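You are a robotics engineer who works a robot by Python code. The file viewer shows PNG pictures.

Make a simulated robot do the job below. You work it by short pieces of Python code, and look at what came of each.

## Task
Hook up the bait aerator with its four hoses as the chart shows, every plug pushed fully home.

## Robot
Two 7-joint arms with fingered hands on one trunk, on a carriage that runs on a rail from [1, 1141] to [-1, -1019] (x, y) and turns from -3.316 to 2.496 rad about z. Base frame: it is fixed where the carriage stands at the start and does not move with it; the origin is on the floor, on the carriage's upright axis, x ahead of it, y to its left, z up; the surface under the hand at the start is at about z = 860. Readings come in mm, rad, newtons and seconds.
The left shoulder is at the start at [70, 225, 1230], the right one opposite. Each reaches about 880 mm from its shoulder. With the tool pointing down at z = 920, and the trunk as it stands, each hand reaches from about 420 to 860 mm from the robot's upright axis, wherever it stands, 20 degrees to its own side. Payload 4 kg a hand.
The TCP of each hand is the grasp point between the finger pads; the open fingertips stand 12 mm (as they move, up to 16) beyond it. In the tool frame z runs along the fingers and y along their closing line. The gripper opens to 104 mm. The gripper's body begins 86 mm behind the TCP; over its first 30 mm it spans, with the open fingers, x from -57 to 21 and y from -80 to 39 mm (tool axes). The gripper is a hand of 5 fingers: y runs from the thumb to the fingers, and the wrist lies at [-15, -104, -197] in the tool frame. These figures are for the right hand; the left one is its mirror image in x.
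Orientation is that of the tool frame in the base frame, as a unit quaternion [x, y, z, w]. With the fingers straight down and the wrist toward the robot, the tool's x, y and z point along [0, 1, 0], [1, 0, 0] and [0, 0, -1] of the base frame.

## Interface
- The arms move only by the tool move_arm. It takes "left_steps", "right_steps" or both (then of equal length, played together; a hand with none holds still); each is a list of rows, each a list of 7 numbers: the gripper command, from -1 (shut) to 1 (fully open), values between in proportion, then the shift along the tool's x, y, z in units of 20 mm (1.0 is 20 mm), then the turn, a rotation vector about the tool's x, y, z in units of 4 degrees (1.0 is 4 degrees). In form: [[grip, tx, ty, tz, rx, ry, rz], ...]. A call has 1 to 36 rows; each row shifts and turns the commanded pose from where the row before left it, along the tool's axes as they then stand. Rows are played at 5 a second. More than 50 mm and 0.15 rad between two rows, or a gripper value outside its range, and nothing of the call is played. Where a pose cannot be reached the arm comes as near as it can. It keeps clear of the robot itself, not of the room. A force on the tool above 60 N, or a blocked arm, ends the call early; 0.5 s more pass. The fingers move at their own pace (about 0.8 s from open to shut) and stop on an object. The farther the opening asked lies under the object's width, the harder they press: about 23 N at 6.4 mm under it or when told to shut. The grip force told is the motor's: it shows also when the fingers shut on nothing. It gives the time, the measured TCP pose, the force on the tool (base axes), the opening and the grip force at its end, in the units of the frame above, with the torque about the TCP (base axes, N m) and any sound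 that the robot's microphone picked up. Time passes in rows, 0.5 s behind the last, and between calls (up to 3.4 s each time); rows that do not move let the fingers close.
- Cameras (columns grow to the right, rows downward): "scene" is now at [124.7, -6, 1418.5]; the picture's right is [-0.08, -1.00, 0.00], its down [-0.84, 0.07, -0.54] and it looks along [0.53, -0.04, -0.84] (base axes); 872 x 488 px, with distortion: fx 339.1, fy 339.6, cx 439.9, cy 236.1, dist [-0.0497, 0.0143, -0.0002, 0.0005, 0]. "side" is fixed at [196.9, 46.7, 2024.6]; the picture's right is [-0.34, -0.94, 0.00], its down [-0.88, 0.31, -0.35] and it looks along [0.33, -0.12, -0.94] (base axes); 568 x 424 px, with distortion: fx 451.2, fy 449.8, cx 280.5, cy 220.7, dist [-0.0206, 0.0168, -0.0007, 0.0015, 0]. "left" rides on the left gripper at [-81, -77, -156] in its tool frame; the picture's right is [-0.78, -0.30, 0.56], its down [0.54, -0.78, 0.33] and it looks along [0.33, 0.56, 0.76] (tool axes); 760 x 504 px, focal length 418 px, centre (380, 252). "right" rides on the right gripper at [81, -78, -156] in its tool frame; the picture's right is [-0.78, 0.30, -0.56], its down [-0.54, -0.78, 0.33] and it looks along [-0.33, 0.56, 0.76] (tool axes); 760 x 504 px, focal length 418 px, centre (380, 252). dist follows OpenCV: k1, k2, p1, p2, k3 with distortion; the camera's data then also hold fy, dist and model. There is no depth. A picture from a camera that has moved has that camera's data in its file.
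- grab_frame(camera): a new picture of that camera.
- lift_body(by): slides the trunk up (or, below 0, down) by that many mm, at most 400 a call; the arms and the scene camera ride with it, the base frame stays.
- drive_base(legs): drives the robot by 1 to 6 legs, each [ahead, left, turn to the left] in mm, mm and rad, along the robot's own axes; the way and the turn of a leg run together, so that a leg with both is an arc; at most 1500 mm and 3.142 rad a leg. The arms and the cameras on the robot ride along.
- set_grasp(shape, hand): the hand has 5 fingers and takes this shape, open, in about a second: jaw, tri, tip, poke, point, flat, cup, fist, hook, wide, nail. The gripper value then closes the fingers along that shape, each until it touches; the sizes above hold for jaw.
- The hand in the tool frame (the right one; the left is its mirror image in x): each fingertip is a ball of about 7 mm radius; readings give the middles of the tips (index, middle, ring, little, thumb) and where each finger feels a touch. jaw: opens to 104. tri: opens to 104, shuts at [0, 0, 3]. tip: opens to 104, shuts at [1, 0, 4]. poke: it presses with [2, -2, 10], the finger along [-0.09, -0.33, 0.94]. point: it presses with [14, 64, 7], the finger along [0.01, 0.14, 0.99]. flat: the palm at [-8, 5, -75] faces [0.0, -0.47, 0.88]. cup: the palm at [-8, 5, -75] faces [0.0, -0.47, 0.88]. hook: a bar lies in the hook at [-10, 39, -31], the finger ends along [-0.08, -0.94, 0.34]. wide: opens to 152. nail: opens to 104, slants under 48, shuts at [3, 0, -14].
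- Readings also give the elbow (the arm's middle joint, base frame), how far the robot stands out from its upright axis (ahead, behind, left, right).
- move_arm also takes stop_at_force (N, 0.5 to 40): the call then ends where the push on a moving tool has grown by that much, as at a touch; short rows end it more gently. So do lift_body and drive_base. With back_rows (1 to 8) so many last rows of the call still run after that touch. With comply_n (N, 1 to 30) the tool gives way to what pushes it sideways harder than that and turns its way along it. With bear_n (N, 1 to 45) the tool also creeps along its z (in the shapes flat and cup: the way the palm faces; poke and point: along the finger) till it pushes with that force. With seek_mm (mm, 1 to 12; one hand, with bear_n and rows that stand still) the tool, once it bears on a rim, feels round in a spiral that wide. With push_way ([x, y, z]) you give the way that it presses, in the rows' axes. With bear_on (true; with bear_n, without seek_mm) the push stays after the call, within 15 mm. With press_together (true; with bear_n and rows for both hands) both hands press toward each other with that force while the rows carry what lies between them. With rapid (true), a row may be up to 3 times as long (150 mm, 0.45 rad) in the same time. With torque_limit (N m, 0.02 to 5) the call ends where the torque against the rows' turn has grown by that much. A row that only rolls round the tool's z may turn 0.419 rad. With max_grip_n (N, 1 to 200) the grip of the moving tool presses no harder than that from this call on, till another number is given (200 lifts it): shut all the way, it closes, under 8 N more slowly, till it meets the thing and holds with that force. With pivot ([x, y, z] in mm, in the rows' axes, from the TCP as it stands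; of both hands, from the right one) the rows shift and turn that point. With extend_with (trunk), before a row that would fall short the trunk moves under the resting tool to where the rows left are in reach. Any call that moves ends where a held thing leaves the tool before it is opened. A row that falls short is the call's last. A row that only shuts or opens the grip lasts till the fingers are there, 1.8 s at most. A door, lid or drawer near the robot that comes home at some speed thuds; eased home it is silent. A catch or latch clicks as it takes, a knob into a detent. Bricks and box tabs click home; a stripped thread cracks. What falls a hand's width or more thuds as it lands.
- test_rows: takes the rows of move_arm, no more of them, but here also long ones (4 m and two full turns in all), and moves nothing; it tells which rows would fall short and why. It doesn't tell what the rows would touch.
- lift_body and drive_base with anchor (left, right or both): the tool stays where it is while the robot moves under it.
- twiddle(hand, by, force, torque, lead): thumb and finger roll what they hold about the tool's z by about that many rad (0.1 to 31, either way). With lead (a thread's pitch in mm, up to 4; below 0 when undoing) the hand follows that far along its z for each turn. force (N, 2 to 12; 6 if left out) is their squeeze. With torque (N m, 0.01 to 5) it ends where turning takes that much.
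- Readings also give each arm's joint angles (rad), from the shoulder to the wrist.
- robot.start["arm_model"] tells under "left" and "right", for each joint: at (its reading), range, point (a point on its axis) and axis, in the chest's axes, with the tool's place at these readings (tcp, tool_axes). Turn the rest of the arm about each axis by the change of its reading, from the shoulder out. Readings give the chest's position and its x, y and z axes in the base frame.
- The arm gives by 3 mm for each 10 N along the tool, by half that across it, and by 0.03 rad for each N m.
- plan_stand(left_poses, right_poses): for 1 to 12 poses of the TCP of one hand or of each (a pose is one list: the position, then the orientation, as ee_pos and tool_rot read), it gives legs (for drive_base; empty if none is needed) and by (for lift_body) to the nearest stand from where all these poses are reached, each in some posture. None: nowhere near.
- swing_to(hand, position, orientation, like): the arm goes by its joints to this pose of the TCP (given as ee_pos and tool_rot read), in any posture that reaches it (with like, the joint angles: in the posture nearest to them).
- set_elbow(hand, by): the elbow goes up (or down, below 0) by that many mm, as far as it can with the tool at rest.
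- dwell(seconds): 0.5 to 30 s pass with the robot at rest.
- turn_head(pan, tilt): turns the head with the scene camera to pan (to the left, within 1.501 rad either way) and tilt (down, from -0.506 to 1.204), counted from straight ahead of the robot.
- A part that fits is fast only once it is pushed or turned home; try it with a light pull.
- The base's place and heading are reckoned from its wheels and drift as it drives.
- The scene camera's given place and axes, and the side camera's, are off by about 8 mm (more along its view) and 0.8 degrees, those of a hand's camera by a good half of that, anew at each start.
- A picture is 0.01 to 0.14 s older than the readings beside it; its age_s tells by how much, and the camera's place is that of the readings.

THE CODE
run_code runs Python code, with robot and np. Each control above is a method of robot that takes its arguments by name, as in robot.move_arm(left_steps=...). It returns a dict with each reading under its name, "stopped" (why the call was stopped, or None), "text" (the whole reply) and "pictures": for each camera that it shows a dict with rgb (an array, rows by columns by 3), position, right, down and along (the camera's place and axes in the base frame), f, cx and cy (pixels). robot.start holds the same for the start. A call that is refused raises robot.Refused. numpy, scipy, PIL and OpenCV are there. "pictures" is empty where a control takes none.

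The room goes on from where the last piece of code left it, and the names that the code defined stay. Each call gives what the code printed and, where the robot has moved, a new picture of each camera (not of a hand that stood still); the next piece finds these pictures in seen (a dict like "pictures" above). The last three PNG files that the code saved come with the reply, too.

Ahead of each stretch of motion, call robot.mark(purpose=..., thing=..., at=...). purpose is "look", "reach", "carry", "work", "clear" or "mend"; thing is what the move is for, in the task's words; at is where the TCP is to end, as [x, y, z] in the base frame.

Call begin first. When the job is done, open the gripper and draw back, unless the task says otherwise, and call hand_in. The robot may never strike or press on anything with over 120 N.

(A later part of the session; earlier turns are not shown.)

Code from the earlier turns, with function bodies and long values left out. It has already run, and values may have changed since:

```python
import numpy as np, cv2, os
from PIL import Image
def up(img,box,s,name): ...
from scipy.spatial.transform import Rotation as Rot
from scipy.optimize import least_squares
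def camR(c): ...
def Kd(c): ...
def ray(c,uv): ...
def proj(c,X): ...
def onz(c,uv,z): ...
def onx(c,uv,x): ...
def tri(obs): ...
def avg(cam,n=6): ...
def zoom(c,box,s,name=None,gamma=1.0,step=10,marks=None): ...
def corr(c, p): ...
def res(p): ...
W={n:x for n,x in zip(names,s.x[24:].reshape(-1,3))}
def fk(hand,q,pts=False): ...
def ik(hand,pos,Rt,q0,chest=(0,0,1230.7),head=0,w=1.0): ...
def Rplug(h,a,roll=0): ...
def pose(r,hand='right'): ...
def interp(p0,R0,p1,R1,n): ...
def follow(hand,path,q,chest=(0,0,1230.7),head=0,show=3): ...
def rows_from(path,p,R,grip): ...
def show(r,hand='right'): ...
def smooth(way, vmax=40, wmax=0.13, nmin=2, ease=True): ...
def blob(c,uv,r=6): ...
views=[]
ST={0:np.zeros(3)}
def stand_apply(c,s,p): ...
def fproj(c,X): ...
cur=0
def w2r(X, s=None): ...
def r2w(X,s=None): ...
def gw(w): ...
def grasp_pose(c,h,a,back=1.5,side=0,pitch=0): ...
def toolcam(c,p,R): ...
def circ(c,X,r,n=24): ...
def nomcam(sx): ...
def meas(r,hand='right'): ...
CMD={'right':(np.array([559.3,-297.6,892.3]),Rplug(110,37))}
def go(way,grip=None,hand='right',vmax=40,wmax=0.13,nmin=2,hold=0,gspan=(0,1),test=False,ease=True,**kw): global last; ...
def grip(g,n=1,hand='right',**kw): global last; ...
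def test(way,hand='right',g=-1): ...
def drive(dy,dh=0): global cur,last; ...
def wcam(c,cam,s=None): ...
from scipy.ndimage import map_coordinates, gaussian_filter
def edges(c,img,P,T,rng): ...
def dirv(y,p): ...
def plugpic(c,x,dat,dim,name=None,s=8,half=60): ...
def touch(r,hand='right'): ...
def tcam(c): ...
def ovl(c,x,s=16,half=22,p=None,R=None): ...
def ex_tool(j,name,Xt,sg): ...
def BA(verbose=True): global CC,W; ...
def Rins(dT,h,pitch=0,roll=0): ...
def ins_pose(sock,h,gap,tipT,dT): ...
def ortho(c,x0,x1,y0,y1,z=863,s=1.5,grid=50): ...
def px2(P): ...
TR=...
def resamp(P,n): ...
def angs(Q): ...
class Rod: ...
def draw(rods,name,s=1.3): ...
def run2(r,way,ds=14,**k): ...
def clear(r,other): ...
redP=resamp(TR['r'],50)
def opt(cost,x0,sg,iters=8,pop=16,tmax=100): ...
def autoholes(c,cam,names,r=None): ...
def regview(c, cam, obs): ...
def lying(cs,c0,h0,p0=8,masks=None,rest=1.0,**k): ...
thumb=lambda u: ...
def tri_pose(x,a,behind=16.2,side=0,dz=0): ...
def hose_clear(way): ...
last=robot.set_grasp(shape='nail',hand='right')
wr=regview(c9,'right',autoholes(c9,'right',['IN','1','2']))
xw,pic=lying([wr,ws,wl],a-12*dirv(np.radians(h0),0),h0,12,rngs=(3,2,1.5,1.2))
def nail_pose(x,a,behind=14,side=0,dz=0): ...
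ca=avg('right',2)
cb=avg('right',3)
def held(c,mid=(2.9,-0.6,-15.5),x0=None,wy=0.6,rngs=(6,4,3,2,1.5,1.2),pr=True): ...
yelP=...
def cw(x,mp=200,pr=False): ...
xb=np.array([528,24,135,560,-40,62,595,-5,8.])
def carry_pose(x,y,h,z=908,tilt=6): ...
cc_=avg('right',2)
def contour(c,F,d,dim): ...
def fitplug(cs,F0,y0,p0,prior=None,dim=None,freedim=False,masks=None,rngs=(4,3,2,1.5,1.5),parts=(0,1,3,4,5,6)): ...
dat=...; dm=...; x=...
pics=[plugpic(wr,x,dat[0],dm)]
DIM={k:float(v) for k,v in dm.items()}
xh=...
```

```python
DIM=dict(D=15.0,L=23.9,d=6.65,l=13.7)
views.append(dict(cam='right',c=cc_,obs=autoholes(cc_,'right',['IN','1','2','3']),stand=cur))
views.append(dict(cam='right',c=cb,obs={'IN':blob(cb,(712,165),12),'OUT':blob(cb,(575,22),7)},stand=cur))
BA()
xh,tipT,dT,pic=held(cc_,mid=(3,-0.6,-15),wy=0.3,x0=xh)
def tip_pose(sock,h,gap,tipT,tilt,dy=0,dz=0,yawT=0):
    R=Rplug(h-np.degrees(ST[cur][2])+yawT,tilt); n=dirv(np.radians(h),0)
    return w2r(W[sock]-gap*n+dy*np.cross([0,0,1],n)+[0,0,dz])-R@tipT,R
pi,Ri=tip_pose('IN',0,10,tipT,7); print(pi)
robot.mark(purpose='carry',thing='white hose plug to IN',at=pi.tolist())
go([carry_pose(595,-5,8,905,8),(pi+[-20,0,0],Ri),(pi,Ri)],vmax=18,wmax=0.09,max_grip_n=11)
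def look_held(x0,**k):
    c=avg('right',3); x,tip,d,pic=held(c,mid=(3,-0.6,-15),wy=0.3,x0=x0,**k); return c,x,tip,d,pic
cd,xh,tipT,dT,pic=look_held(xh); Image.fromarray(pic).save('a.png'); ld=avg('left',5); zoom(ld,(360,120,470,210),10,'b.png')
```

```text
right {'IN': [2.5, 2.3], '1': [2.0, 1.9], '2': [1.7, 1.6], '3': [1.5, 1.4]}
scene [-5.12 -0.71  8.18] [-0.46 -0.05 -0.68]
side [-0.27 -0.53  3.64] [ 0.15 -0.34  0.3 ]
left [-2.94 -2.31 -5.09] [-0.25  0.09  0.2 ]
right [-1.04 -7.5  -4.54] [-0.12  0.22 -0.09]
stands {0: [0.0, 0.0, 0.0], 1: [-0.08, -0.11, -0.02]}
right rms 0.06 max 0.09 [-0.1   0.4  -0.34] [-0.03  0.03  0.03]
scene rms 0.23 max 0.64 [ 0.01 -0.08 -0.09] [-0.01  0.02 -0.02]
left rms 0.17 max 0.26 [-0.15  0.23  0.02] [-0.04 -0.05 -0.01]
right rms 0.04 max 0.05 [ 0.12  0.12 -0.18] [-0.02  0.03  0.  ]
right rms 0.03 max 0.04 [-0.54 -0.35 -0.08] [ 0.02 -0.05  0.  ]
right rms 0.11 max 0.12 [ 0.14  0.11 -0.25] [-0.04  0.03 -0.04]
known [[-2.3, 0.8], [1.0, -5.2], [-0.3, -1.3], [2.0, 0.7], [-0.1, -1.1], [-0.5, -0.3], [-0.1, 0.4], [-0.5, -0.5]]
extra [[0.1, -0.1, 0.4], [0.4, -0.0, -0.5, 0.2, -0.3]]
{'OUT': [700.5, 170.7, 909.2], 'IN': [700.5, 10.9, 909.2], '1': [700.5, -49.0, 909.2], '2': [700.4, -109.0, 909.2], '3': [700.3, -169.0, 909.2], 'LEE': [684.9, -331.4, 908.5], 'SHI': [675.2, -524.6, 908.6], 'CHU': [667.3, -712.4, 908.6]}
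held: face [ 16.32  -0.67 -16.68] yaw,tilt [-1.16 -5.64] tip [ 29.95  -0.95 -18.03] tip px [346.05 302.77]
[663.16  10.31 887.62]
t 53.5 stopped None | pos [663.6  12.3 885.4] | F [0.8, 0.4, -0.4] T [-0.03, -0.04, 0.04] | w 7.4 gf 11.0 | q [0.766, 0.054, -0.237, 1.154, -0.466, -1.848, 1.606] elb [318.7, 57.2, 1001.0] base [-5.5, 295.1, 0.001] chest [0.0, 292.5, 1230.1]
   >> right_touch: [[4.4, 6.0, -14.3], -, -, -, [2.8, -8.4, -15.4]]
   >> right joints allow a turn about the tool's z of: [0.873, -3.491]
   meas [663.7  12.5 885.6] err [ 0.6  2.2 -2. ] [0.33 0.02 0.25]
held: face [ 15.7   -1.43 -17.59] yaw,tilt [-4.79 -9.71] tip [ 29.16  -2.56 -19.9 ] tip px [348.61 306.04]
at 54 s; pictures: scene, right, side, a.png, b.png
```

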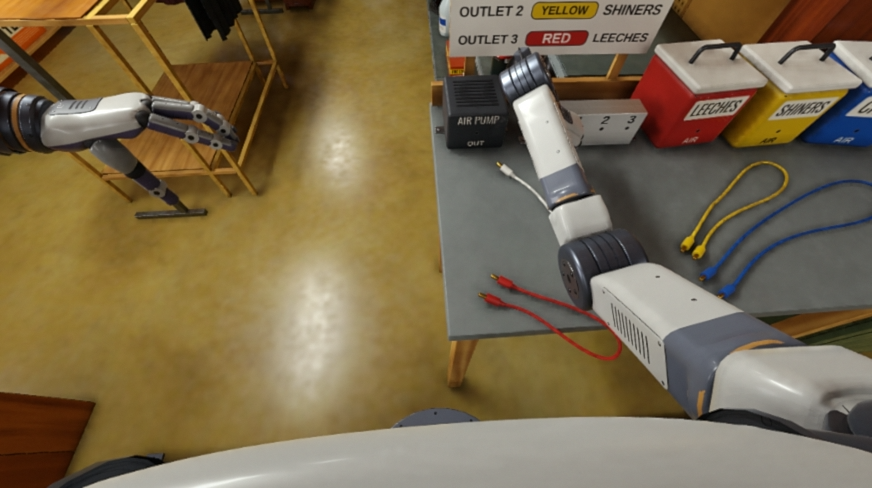

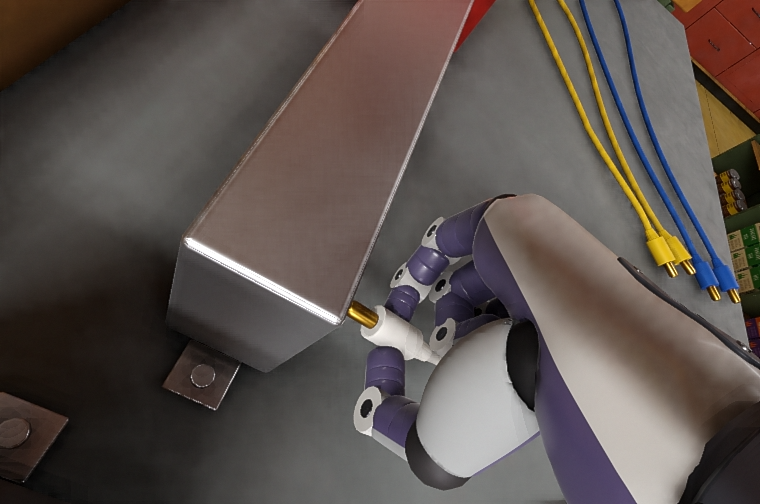

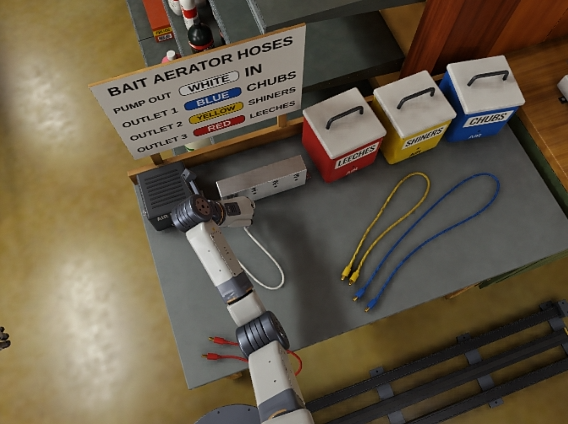

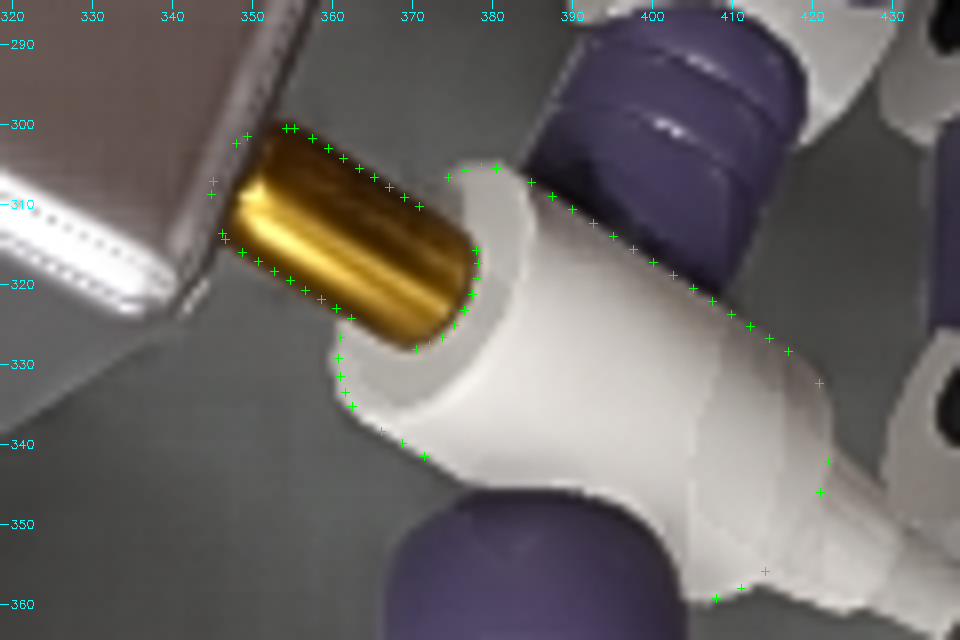

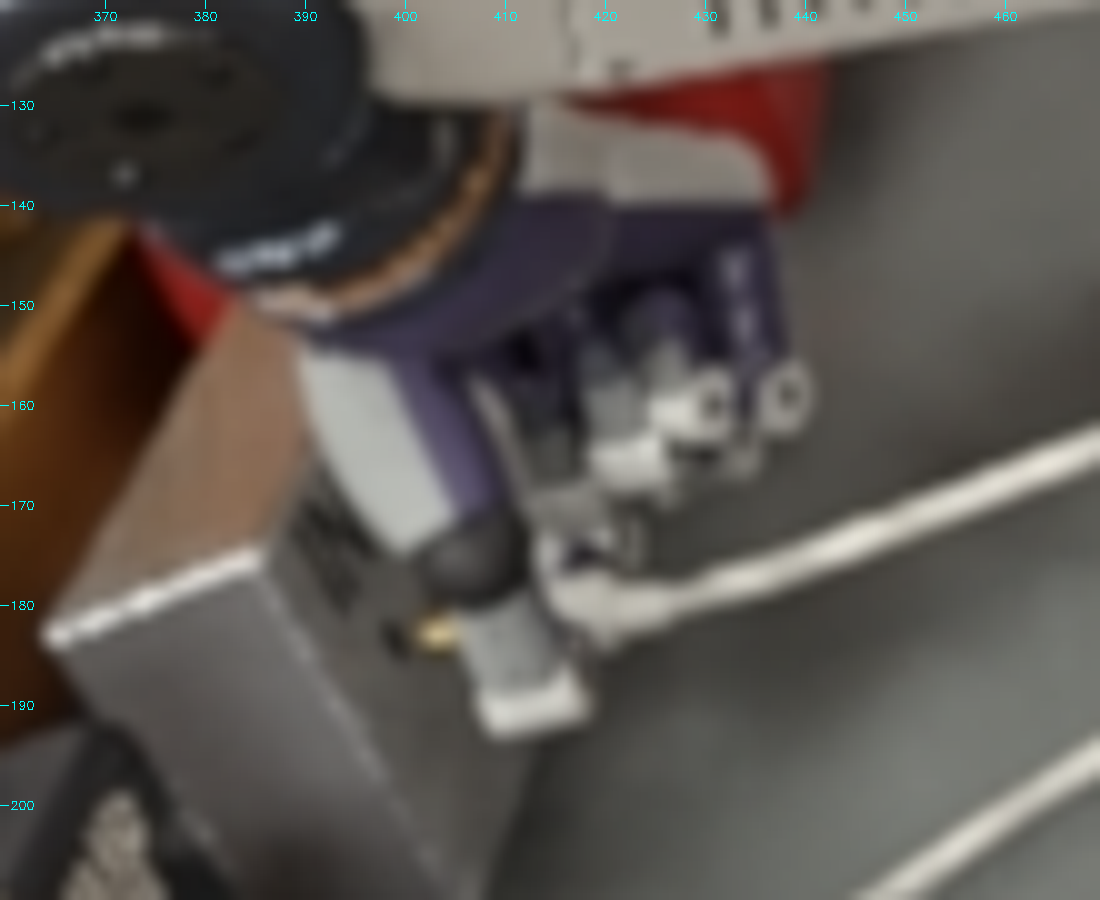

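```python
def state(sock,h):
    p,R=meas(last); n=dirv(np.radians(h),0); B=np.c_[n,np.cross([0,0,1],n),[0,0,1]]
    tw=r2w(p+R@tipT); dw=r2w(p+R@(tipT+dT))-tw; d=B.T@dw
    off=B.T@(tw-W[sock]); print('tip rel hole (in,left,up)',off,'plug heading %.1f pitch %.1f'%(np.degrees(np.arctan2(d[1],d[0])),np.degrees(np.arcsin(d[2]))))
    return off,d
off,dw=state('IN',0)
wl=regview(ld,'left',{'IN':blob(ld,(399,183.3),3)})
p,R=meas(last)
Image.fromarray(ovl(wl,xh,s=24,half=18,p=p,R=R)).save('a.png')
wr=wcam(cd,'right'); mk=fproj(wr,np.array([W[n] for n in ['mTLR','mBLF','mTRF','IN']]+[[701,40,948],[750,40,860.2]])); print(mk)
zoom(cd,(150,200,390,420),5,'b.png',marks=mk)
print(last['right_ee_pos'],p,CMD['right'][0],W['mTLR'],W['mBLF'])
```

```text
tip rel hole (in,left,up) [-10.62   3.7   -0.26] plug heading 5.1 pitch 16.7
  reg left [-0.12  0.64  0.11] [-0.1  -0.02  0.  ]
[[173.2  239.95]
 [264.6  371.46]
 [478.02 -22.55]
 [329.35 285.41]
 [339.6  324.07]
 [161.92 323.7 ]]
[663.6, 12.3, 885.4] [663.58  12.4  885.58] [663.16  10.31 887.62] [750.3   40.83 947.88] [701.71  39.75 860.29]
at 54 s; pictures: a.png, b.png
```

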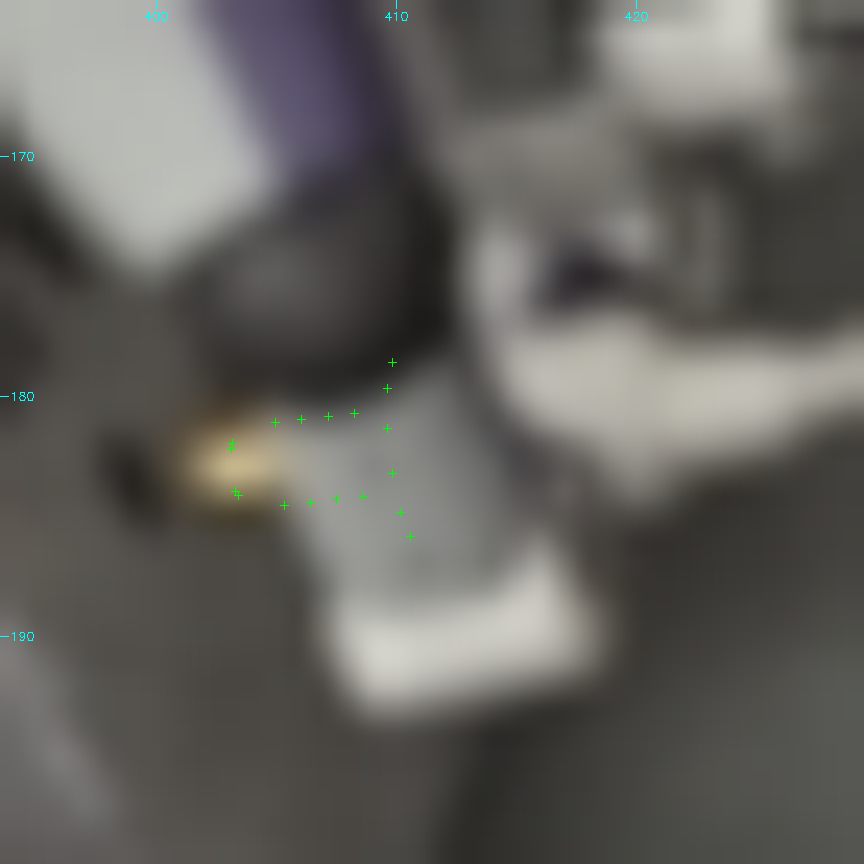

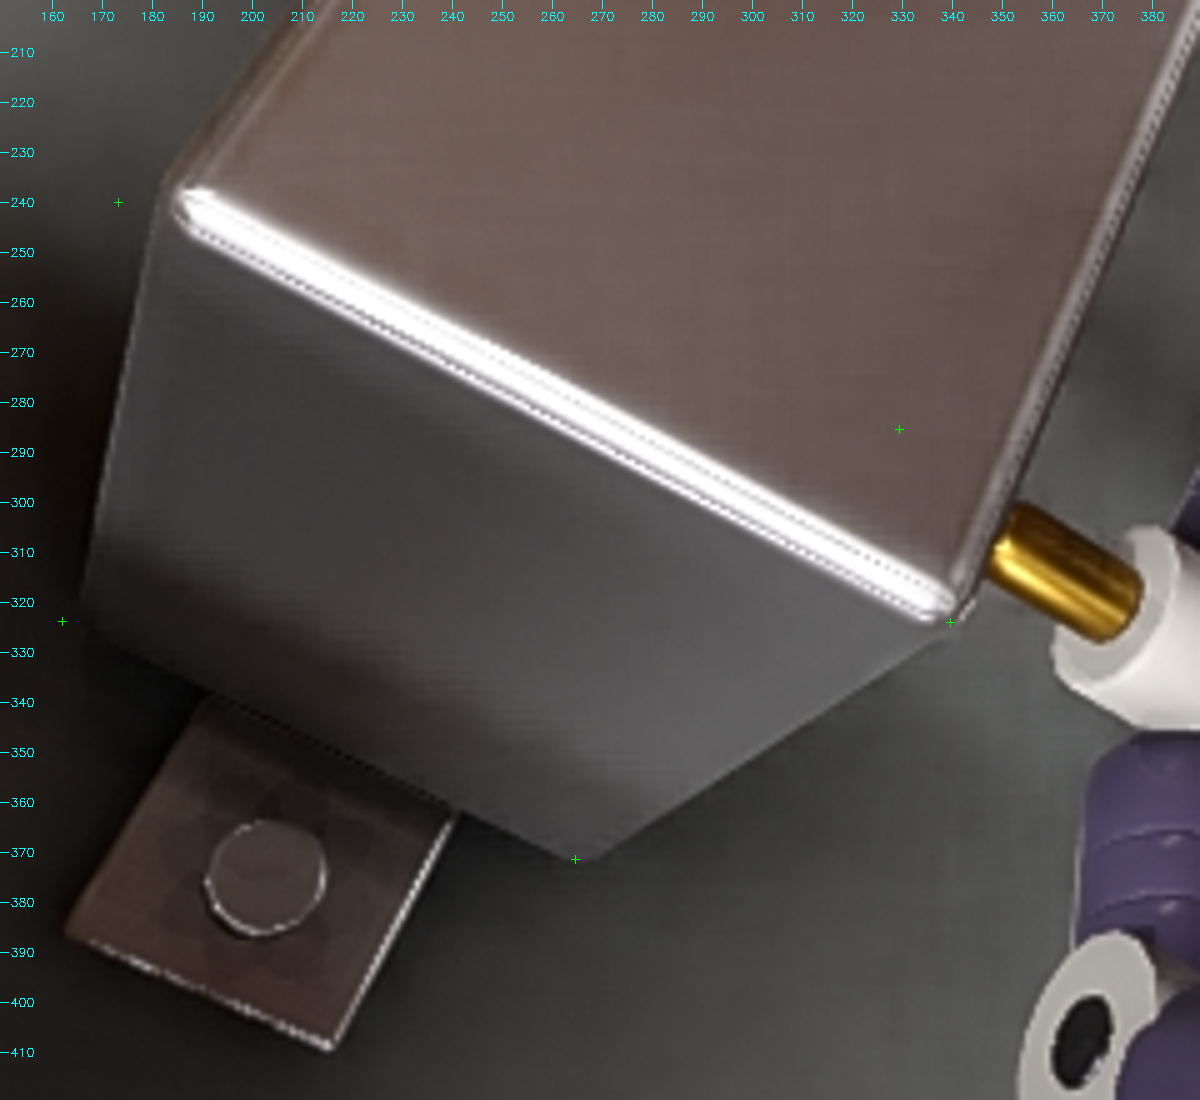

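```python
def rel(dp,pivT=None,rot=None):
    # world shift dp of the tool point pivT, with a world turn rot about it, from the commanded pose
    p,R=CMD['right']; pivT=np.zeros(3) if pivT is None else pivT
    R1=R if rot is None else Rot.from_rotvec(np.radians(rot)).as_matrix()@R
    return p+R@pivT+np.array(dp,float)-R1@pivT,R1
ballT=tipT-3.3*dT
offb=off-3.3*dw; print('ball',offb)
robot.mark(purpose='work',thing='white hose plug into IN',at=[683,10,894])
a=rel([3,-offb[1],-offb[2]],ballT,[0,0,-4]); b=rel([-offb[0]+1.2,-offb[1],-offb[2]],ballT,[0,0,-4])
go([a,b],vmax=2.5,wmax=0.03,stop_at_force=2.5)
ce,xh,tipT,dT,pic=look_held(xh,rngs=(2,1.5,1.2)); Image.fromarray(pic).save('a.png'); off,dw=state('IN',0)
le=avg('left',5); zoom(le,(370,140,450,210),12,'b.png')
```

```text
ball [-13.76   3.42  -1.21]
t 56.2 stopped stopped in row 9 (right hand): the force on the tool changed by as much as was asked; the commanded pose now lies on the row's line, as far along as the tool got | pos [674.7   9.8 888. ] | F [-2.3, 0.2, -0.9] T [-0.06, -0.01, 0.01] | w 7.8 gf 11.0 | q [0.82, 0.035, -0.222, 1.054, -0.485, -1.843, 1.667] elb [333.3, 60.1, 1014.4] base [-5.5, 295.1, 0.001] chest [-0.2, 292.6, 1230.1]
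   >> right_touch: [[2.6, 5.6, -13.9], -, -, -, [4.8, -8.8, -15.9]]
   >> right joints allow a turn about the tool's z of: [0.698, -3.491]
   >> stopped in row 9 (right hand): the force on the tool changed by as much as was asked; the commanded pose now lies on the row's line, as far along as the tool got
   meas [674.3   9.6 887.3] err [-3.8  1.1 -1.6] [ 0.36 -0.09  0.33]
held: face [ 14.85  -0.7  -17.52] yaw,tilt [ -2.27 -11.27] tip [ 28.27  -1.23 -20.2 ] tip px [351.86 304.15]
tip rel hole (in,left,up) [-0.86 -2.21  1.63] plug heading -1.4 pitch 18.3
at 56 s; pictures: scene, right, side, a.png, b.png
```

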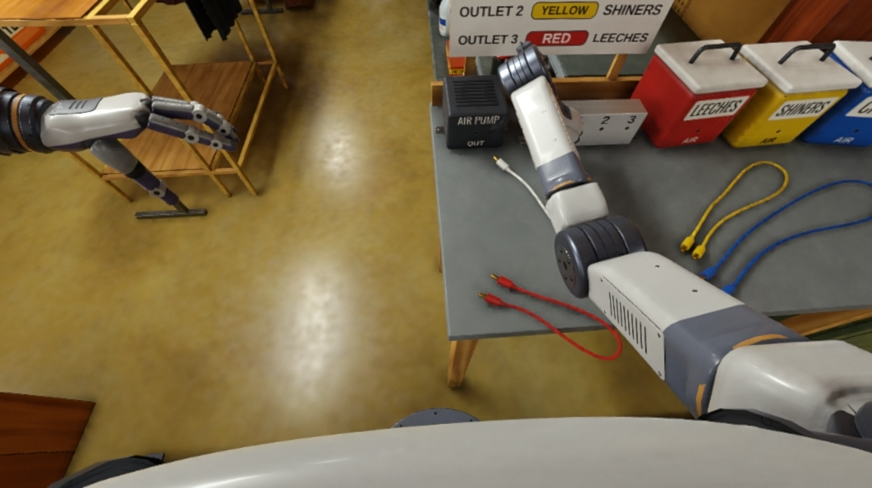

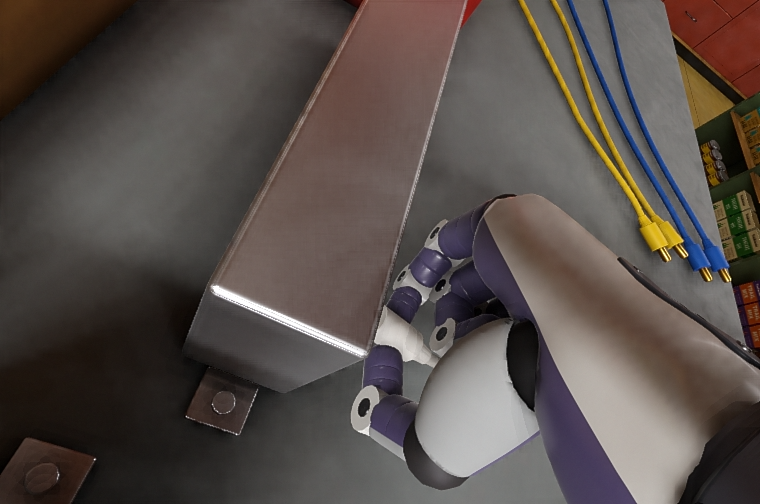

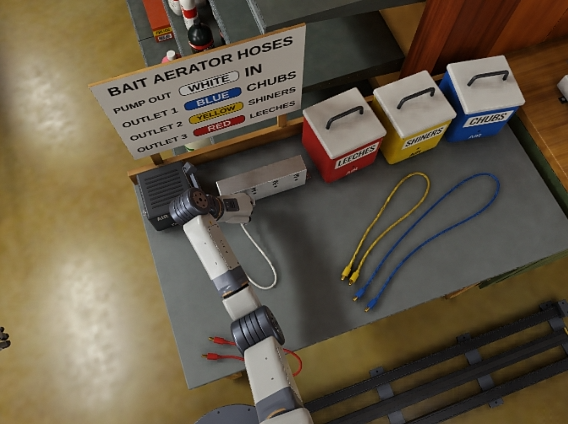

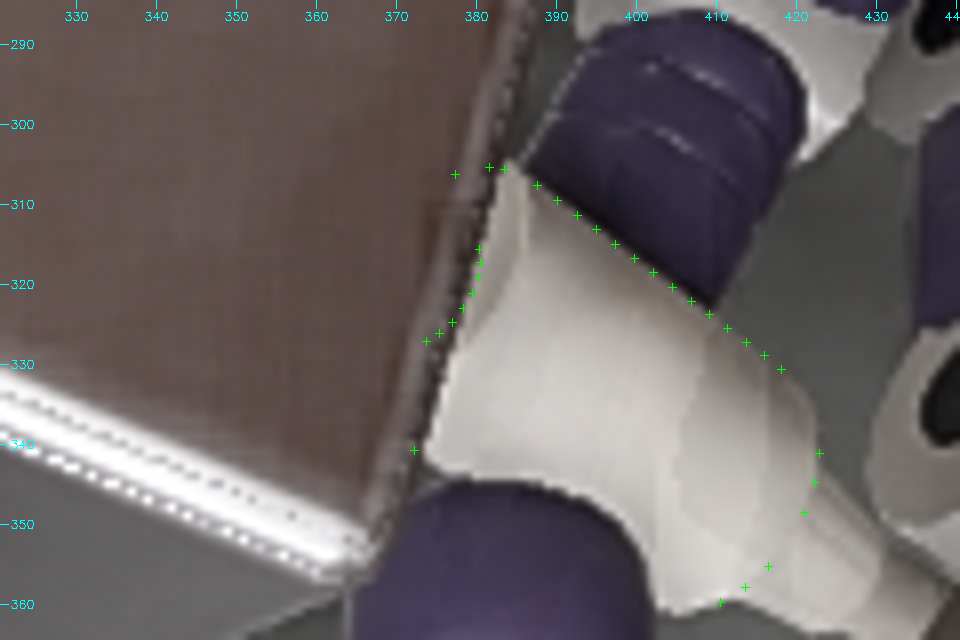

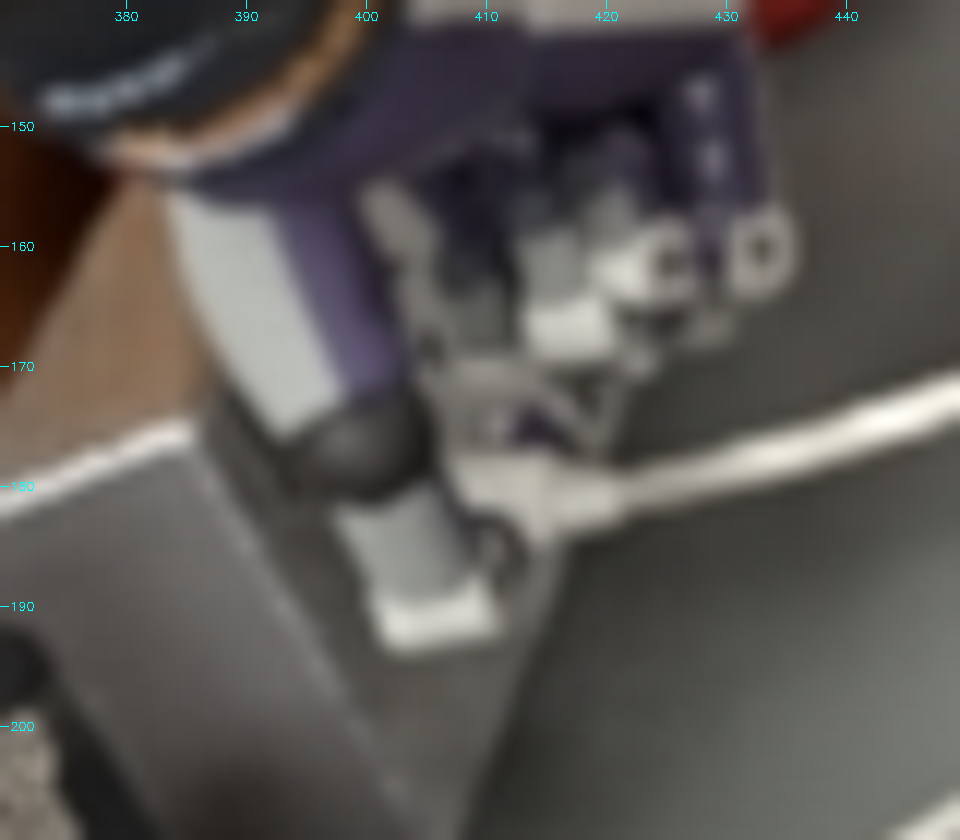

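```python
last=robot.dwell(seconds=1.0); show(last); print(last['right_fingertips'])
cf=avg('right',3)
def track(ca_,cb_,pts,hw=12):
    A=cv2.cvtColor(ca_['rgb'],cv2.COLOR_RGB2GRAY); B=cv2.cvtColor(cb_['rgb'],cv2.COLOR_RGB2GRAY)
    p,st,e=cv2.calcOpticalFlowPyrLK(A,B,np.float32(pts)[:,None],None,winSize=(2*hw+1,2*hw+1),maxLevel=0); return p[:,0]
wr=wcam(cf,'right'); mk=fproj(wr,np.array([W[n] for n in ['mBLF','IN']]+[[701,40,948]])); print(mk)
a=zoom(cf,(270,270,450,410),5,marks=mk); b=zoom(cd,(270,270,450,410),5,marks=fproj(wcam(cd,'right'),np.array([W[n] for n in ['mBLF','IN']]+[[701,40,948]])))
Image.fromarray(np.hstack([b,a])).save('a.png')
Image.fromarray(np.hstack([zoom(cd,(365,290,445,370),10),zoom(cf,(365,290,445,370),10)])).save('b.png')
```

```text
t 57.3 stopped None | pos [672.7   9.7 889.8] | F [-1.6, 0.7, -1.4] T [-0.02, -0.03, 0.0] | w 7.8 gf 11.6 | q [0.82, 0.035, -0.222, 1.058, -0.485, -1.847, 1.665] elb [333.3, 60.1, 1014.4] base [-5.5, 295.1, 0.001] chest [-0.2, 292.6, 1230.1]
   >> left_mean force: [0.24, 0.03, 0.38]
   >> right_mean force: [-1.53, 0.87, -1.13]
   >> right_touch: [[3.6, 5.9, -13.6], -, -, -, [4.2, -9.1, -15.3]]
[[3.3, 9.8, -13.1], [-8.9, -3.7, -59.7], [-24.4, -5.9, -65.0], [-37.0, -5.6, -72.1], [4.6, -14.3, -15.4]]
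[[279.95 395.71]
 [342.33 310.8 ]
 [363.72 362.12]]
at 57 s; pictures: scene, side, a.png, b.png
```

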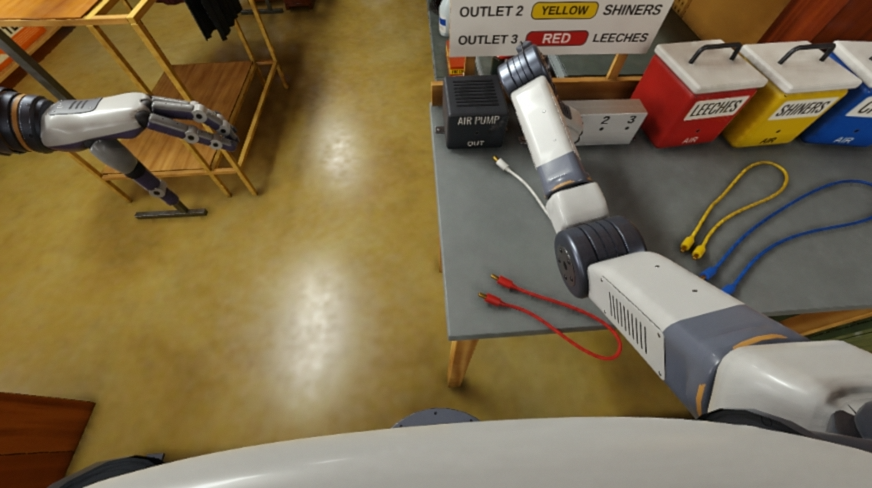

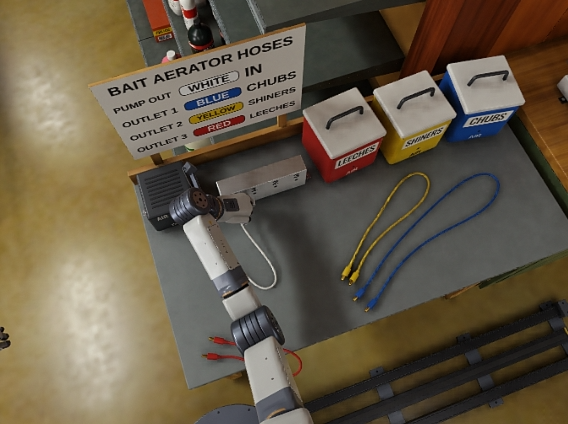

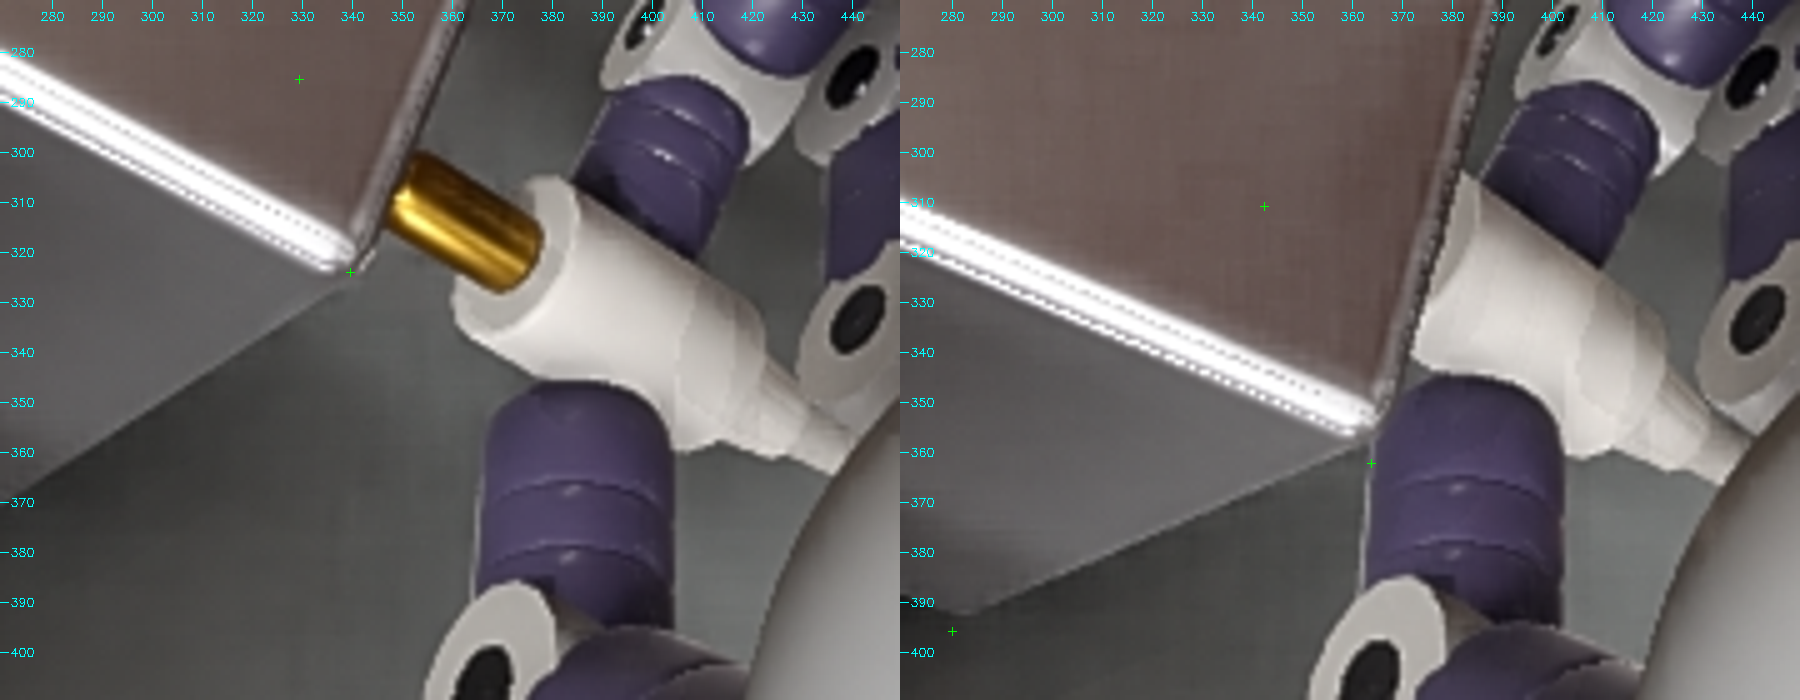

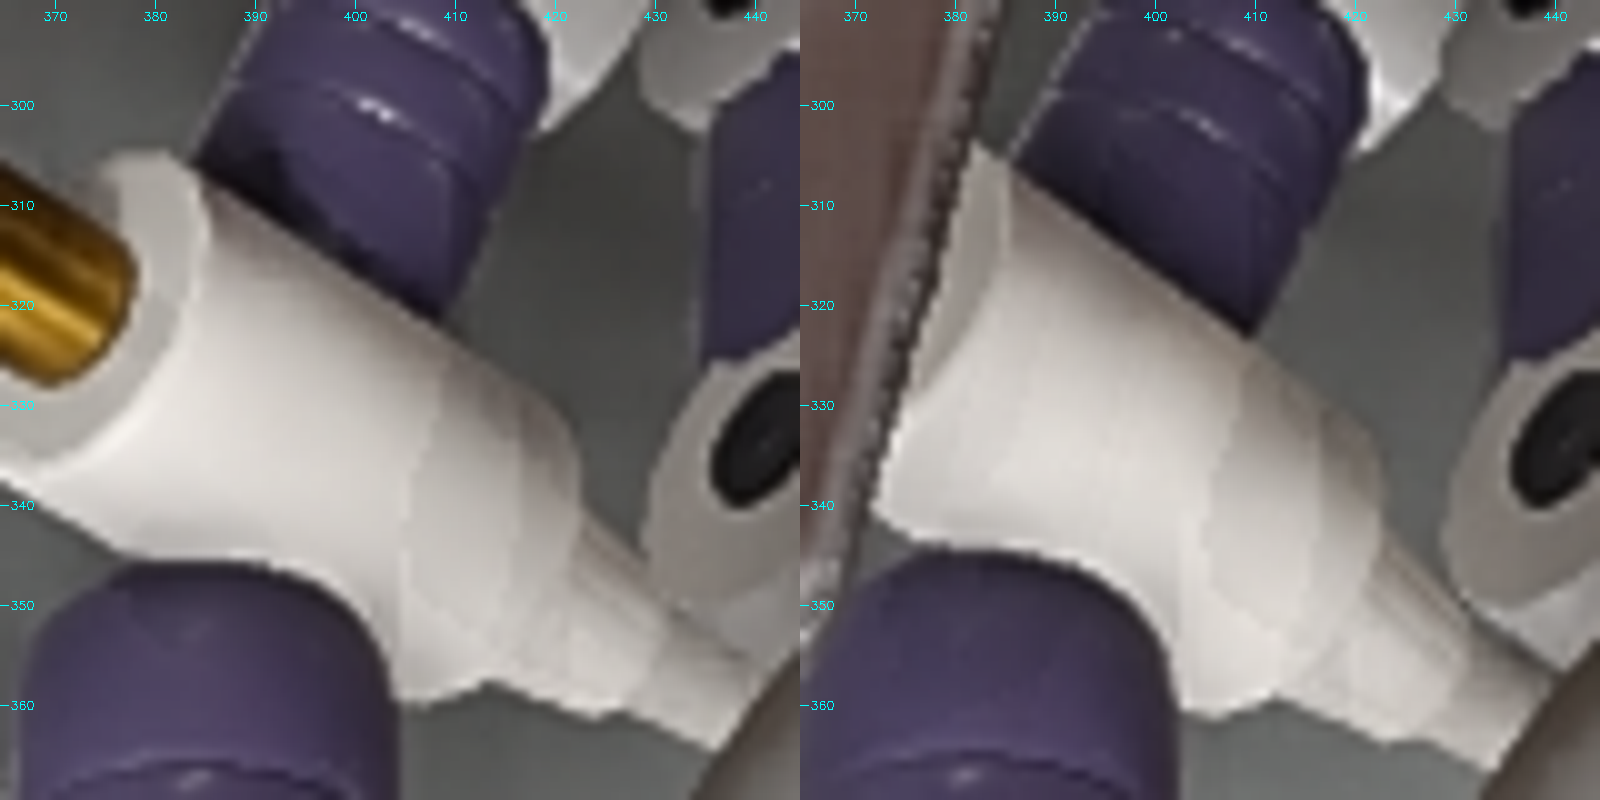

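```python
a=rel([0,1.2,-0.6]); b=rel([1,2.0,-1.0]); c_=rel([5.5,2.0,-1.0])
go([a,b,c_],vmax=1.3,stop_at_force=2.5,hold=3)
cg=avg('right',3); Image.fromarray(np.hstack([zoom(cf,(330,280,450,400),7),zoom(cg,(330,280,450,400),7)])).save('a.png')
```

```text
t 58.8 stopped stopped in row 5 (right hand): the force on the tool changed by as much as was asked; the commanded pose now lies on the row's line, as far along as the tool got | pos [674.4  11.7 886.5] | F [-0.7, -1.2, -0.9] T [0.01, 0.02, 0.01] | w 7.2 gf 10.8 | q [0.824, 0.03, -0.222, 1.042, -0.487, -1.84, 1.672] elb [332.1, 64.0, 1014.9] base [-5.5, 295.1, 0.001] chest [0.1, 292.6, 1230.1]
   >> right_touch: [[3.0, 6.5, -14.4], -, -, -, [4.1, -8.8, -15.0]]
   >> right joints allow a turn about the tool's z of: [0.698, -3.491]
   >> stopped in row 5 (right hand): the force on the tool changed by as much as was asked; the commanded pose now lies on the row's line, as far along as the tool got
   meas [674.7  11.7 886. ] err [-5.   0.1 -0.2] [-0.02 -0.01  0.06]
at 59 s; pictures: scene, side, a.png
```

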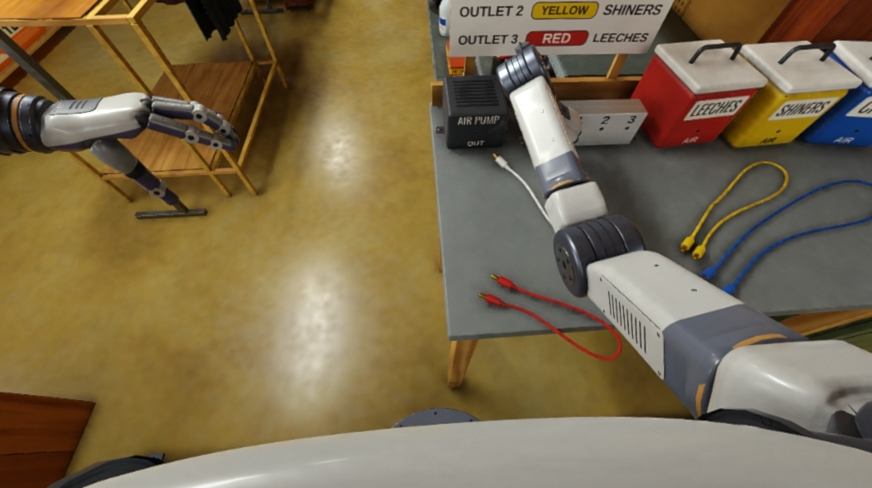

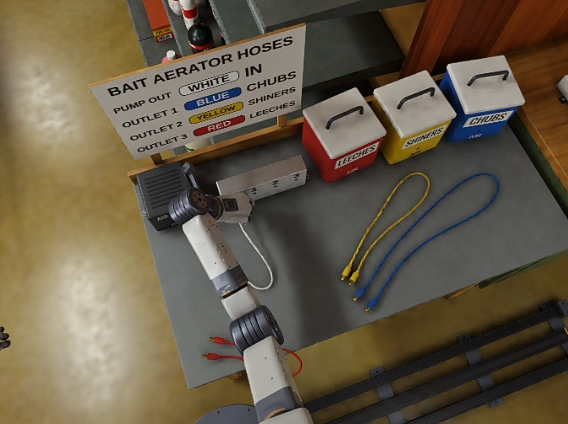

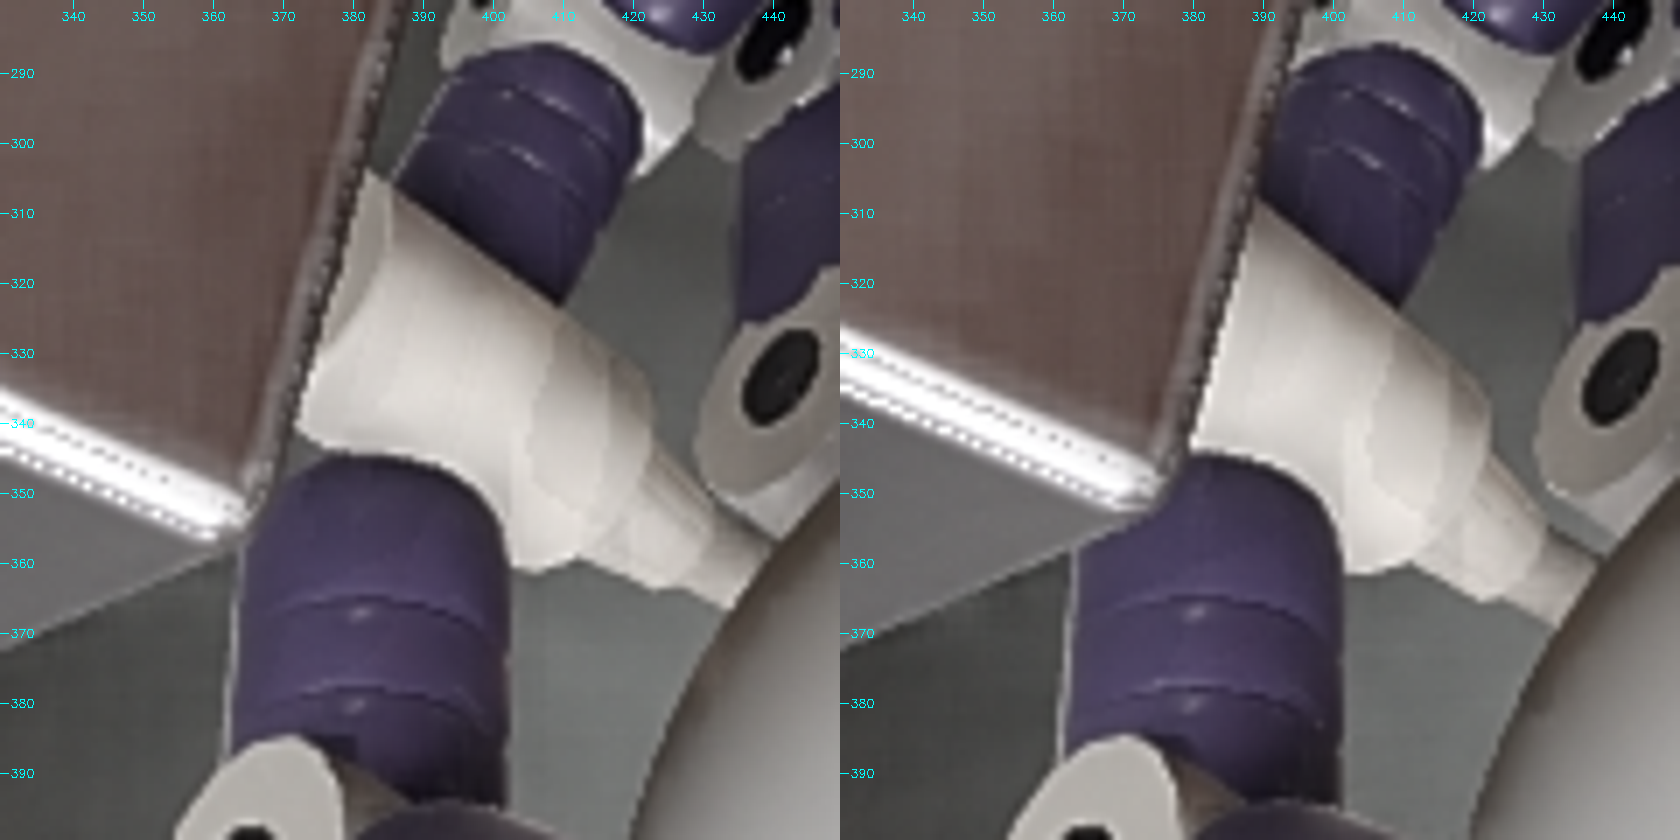

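```python
a=rel([2.5,-1,1.5]); b=rel([4.5,-1,5.5]); c_=rel([6.0,-1,9.0])
go([a,b,c_],vmax=1.6,stop_at_force=7,hold=3)
ch=avg('right',3); Image.fromarray(np.hstack([zoom(cg,(330,280,470,400),6),zoom(ch,(330,280,470,400),6)])).save('a.png')
lh=avg('left',5); zoom(lh,(370,140,450,210),12,'b.png')
```

```text
t 61.5 stopped None | pos [677.8   8.9 895.7] | F [-1.8, 0.0, -4.9] T [0.02, -0.03, 0.02] | w 7.2 gf 10.4 | q [0.848, 0.028, -0.218, 1.025, -0.487, -1.845, 1.663] elb [339.6, 66.2, 1022.1] base [-5.5, 295.1, 0.001] chest [0.0, 292.2, 1230.1]
   >> left_mean force: [0.03, -0.01, -0.04]
   >> right_mean force: [-3.18, -0.45, -3.96]
   >> right_touch: [[2.4, 5.5, -14.4], -, -, -, [3.2, -9.4, -15.5]]
   >> right joints allow a turn about the tool's z of: [0.698, -3.491]
   meas [678.8   9.2 894.8] err [-1.9 -1.5 -0.2] [ 0.08  0.2  -0.09]
at 61 s; pictures: scene, right, side, a.png, b.png
```

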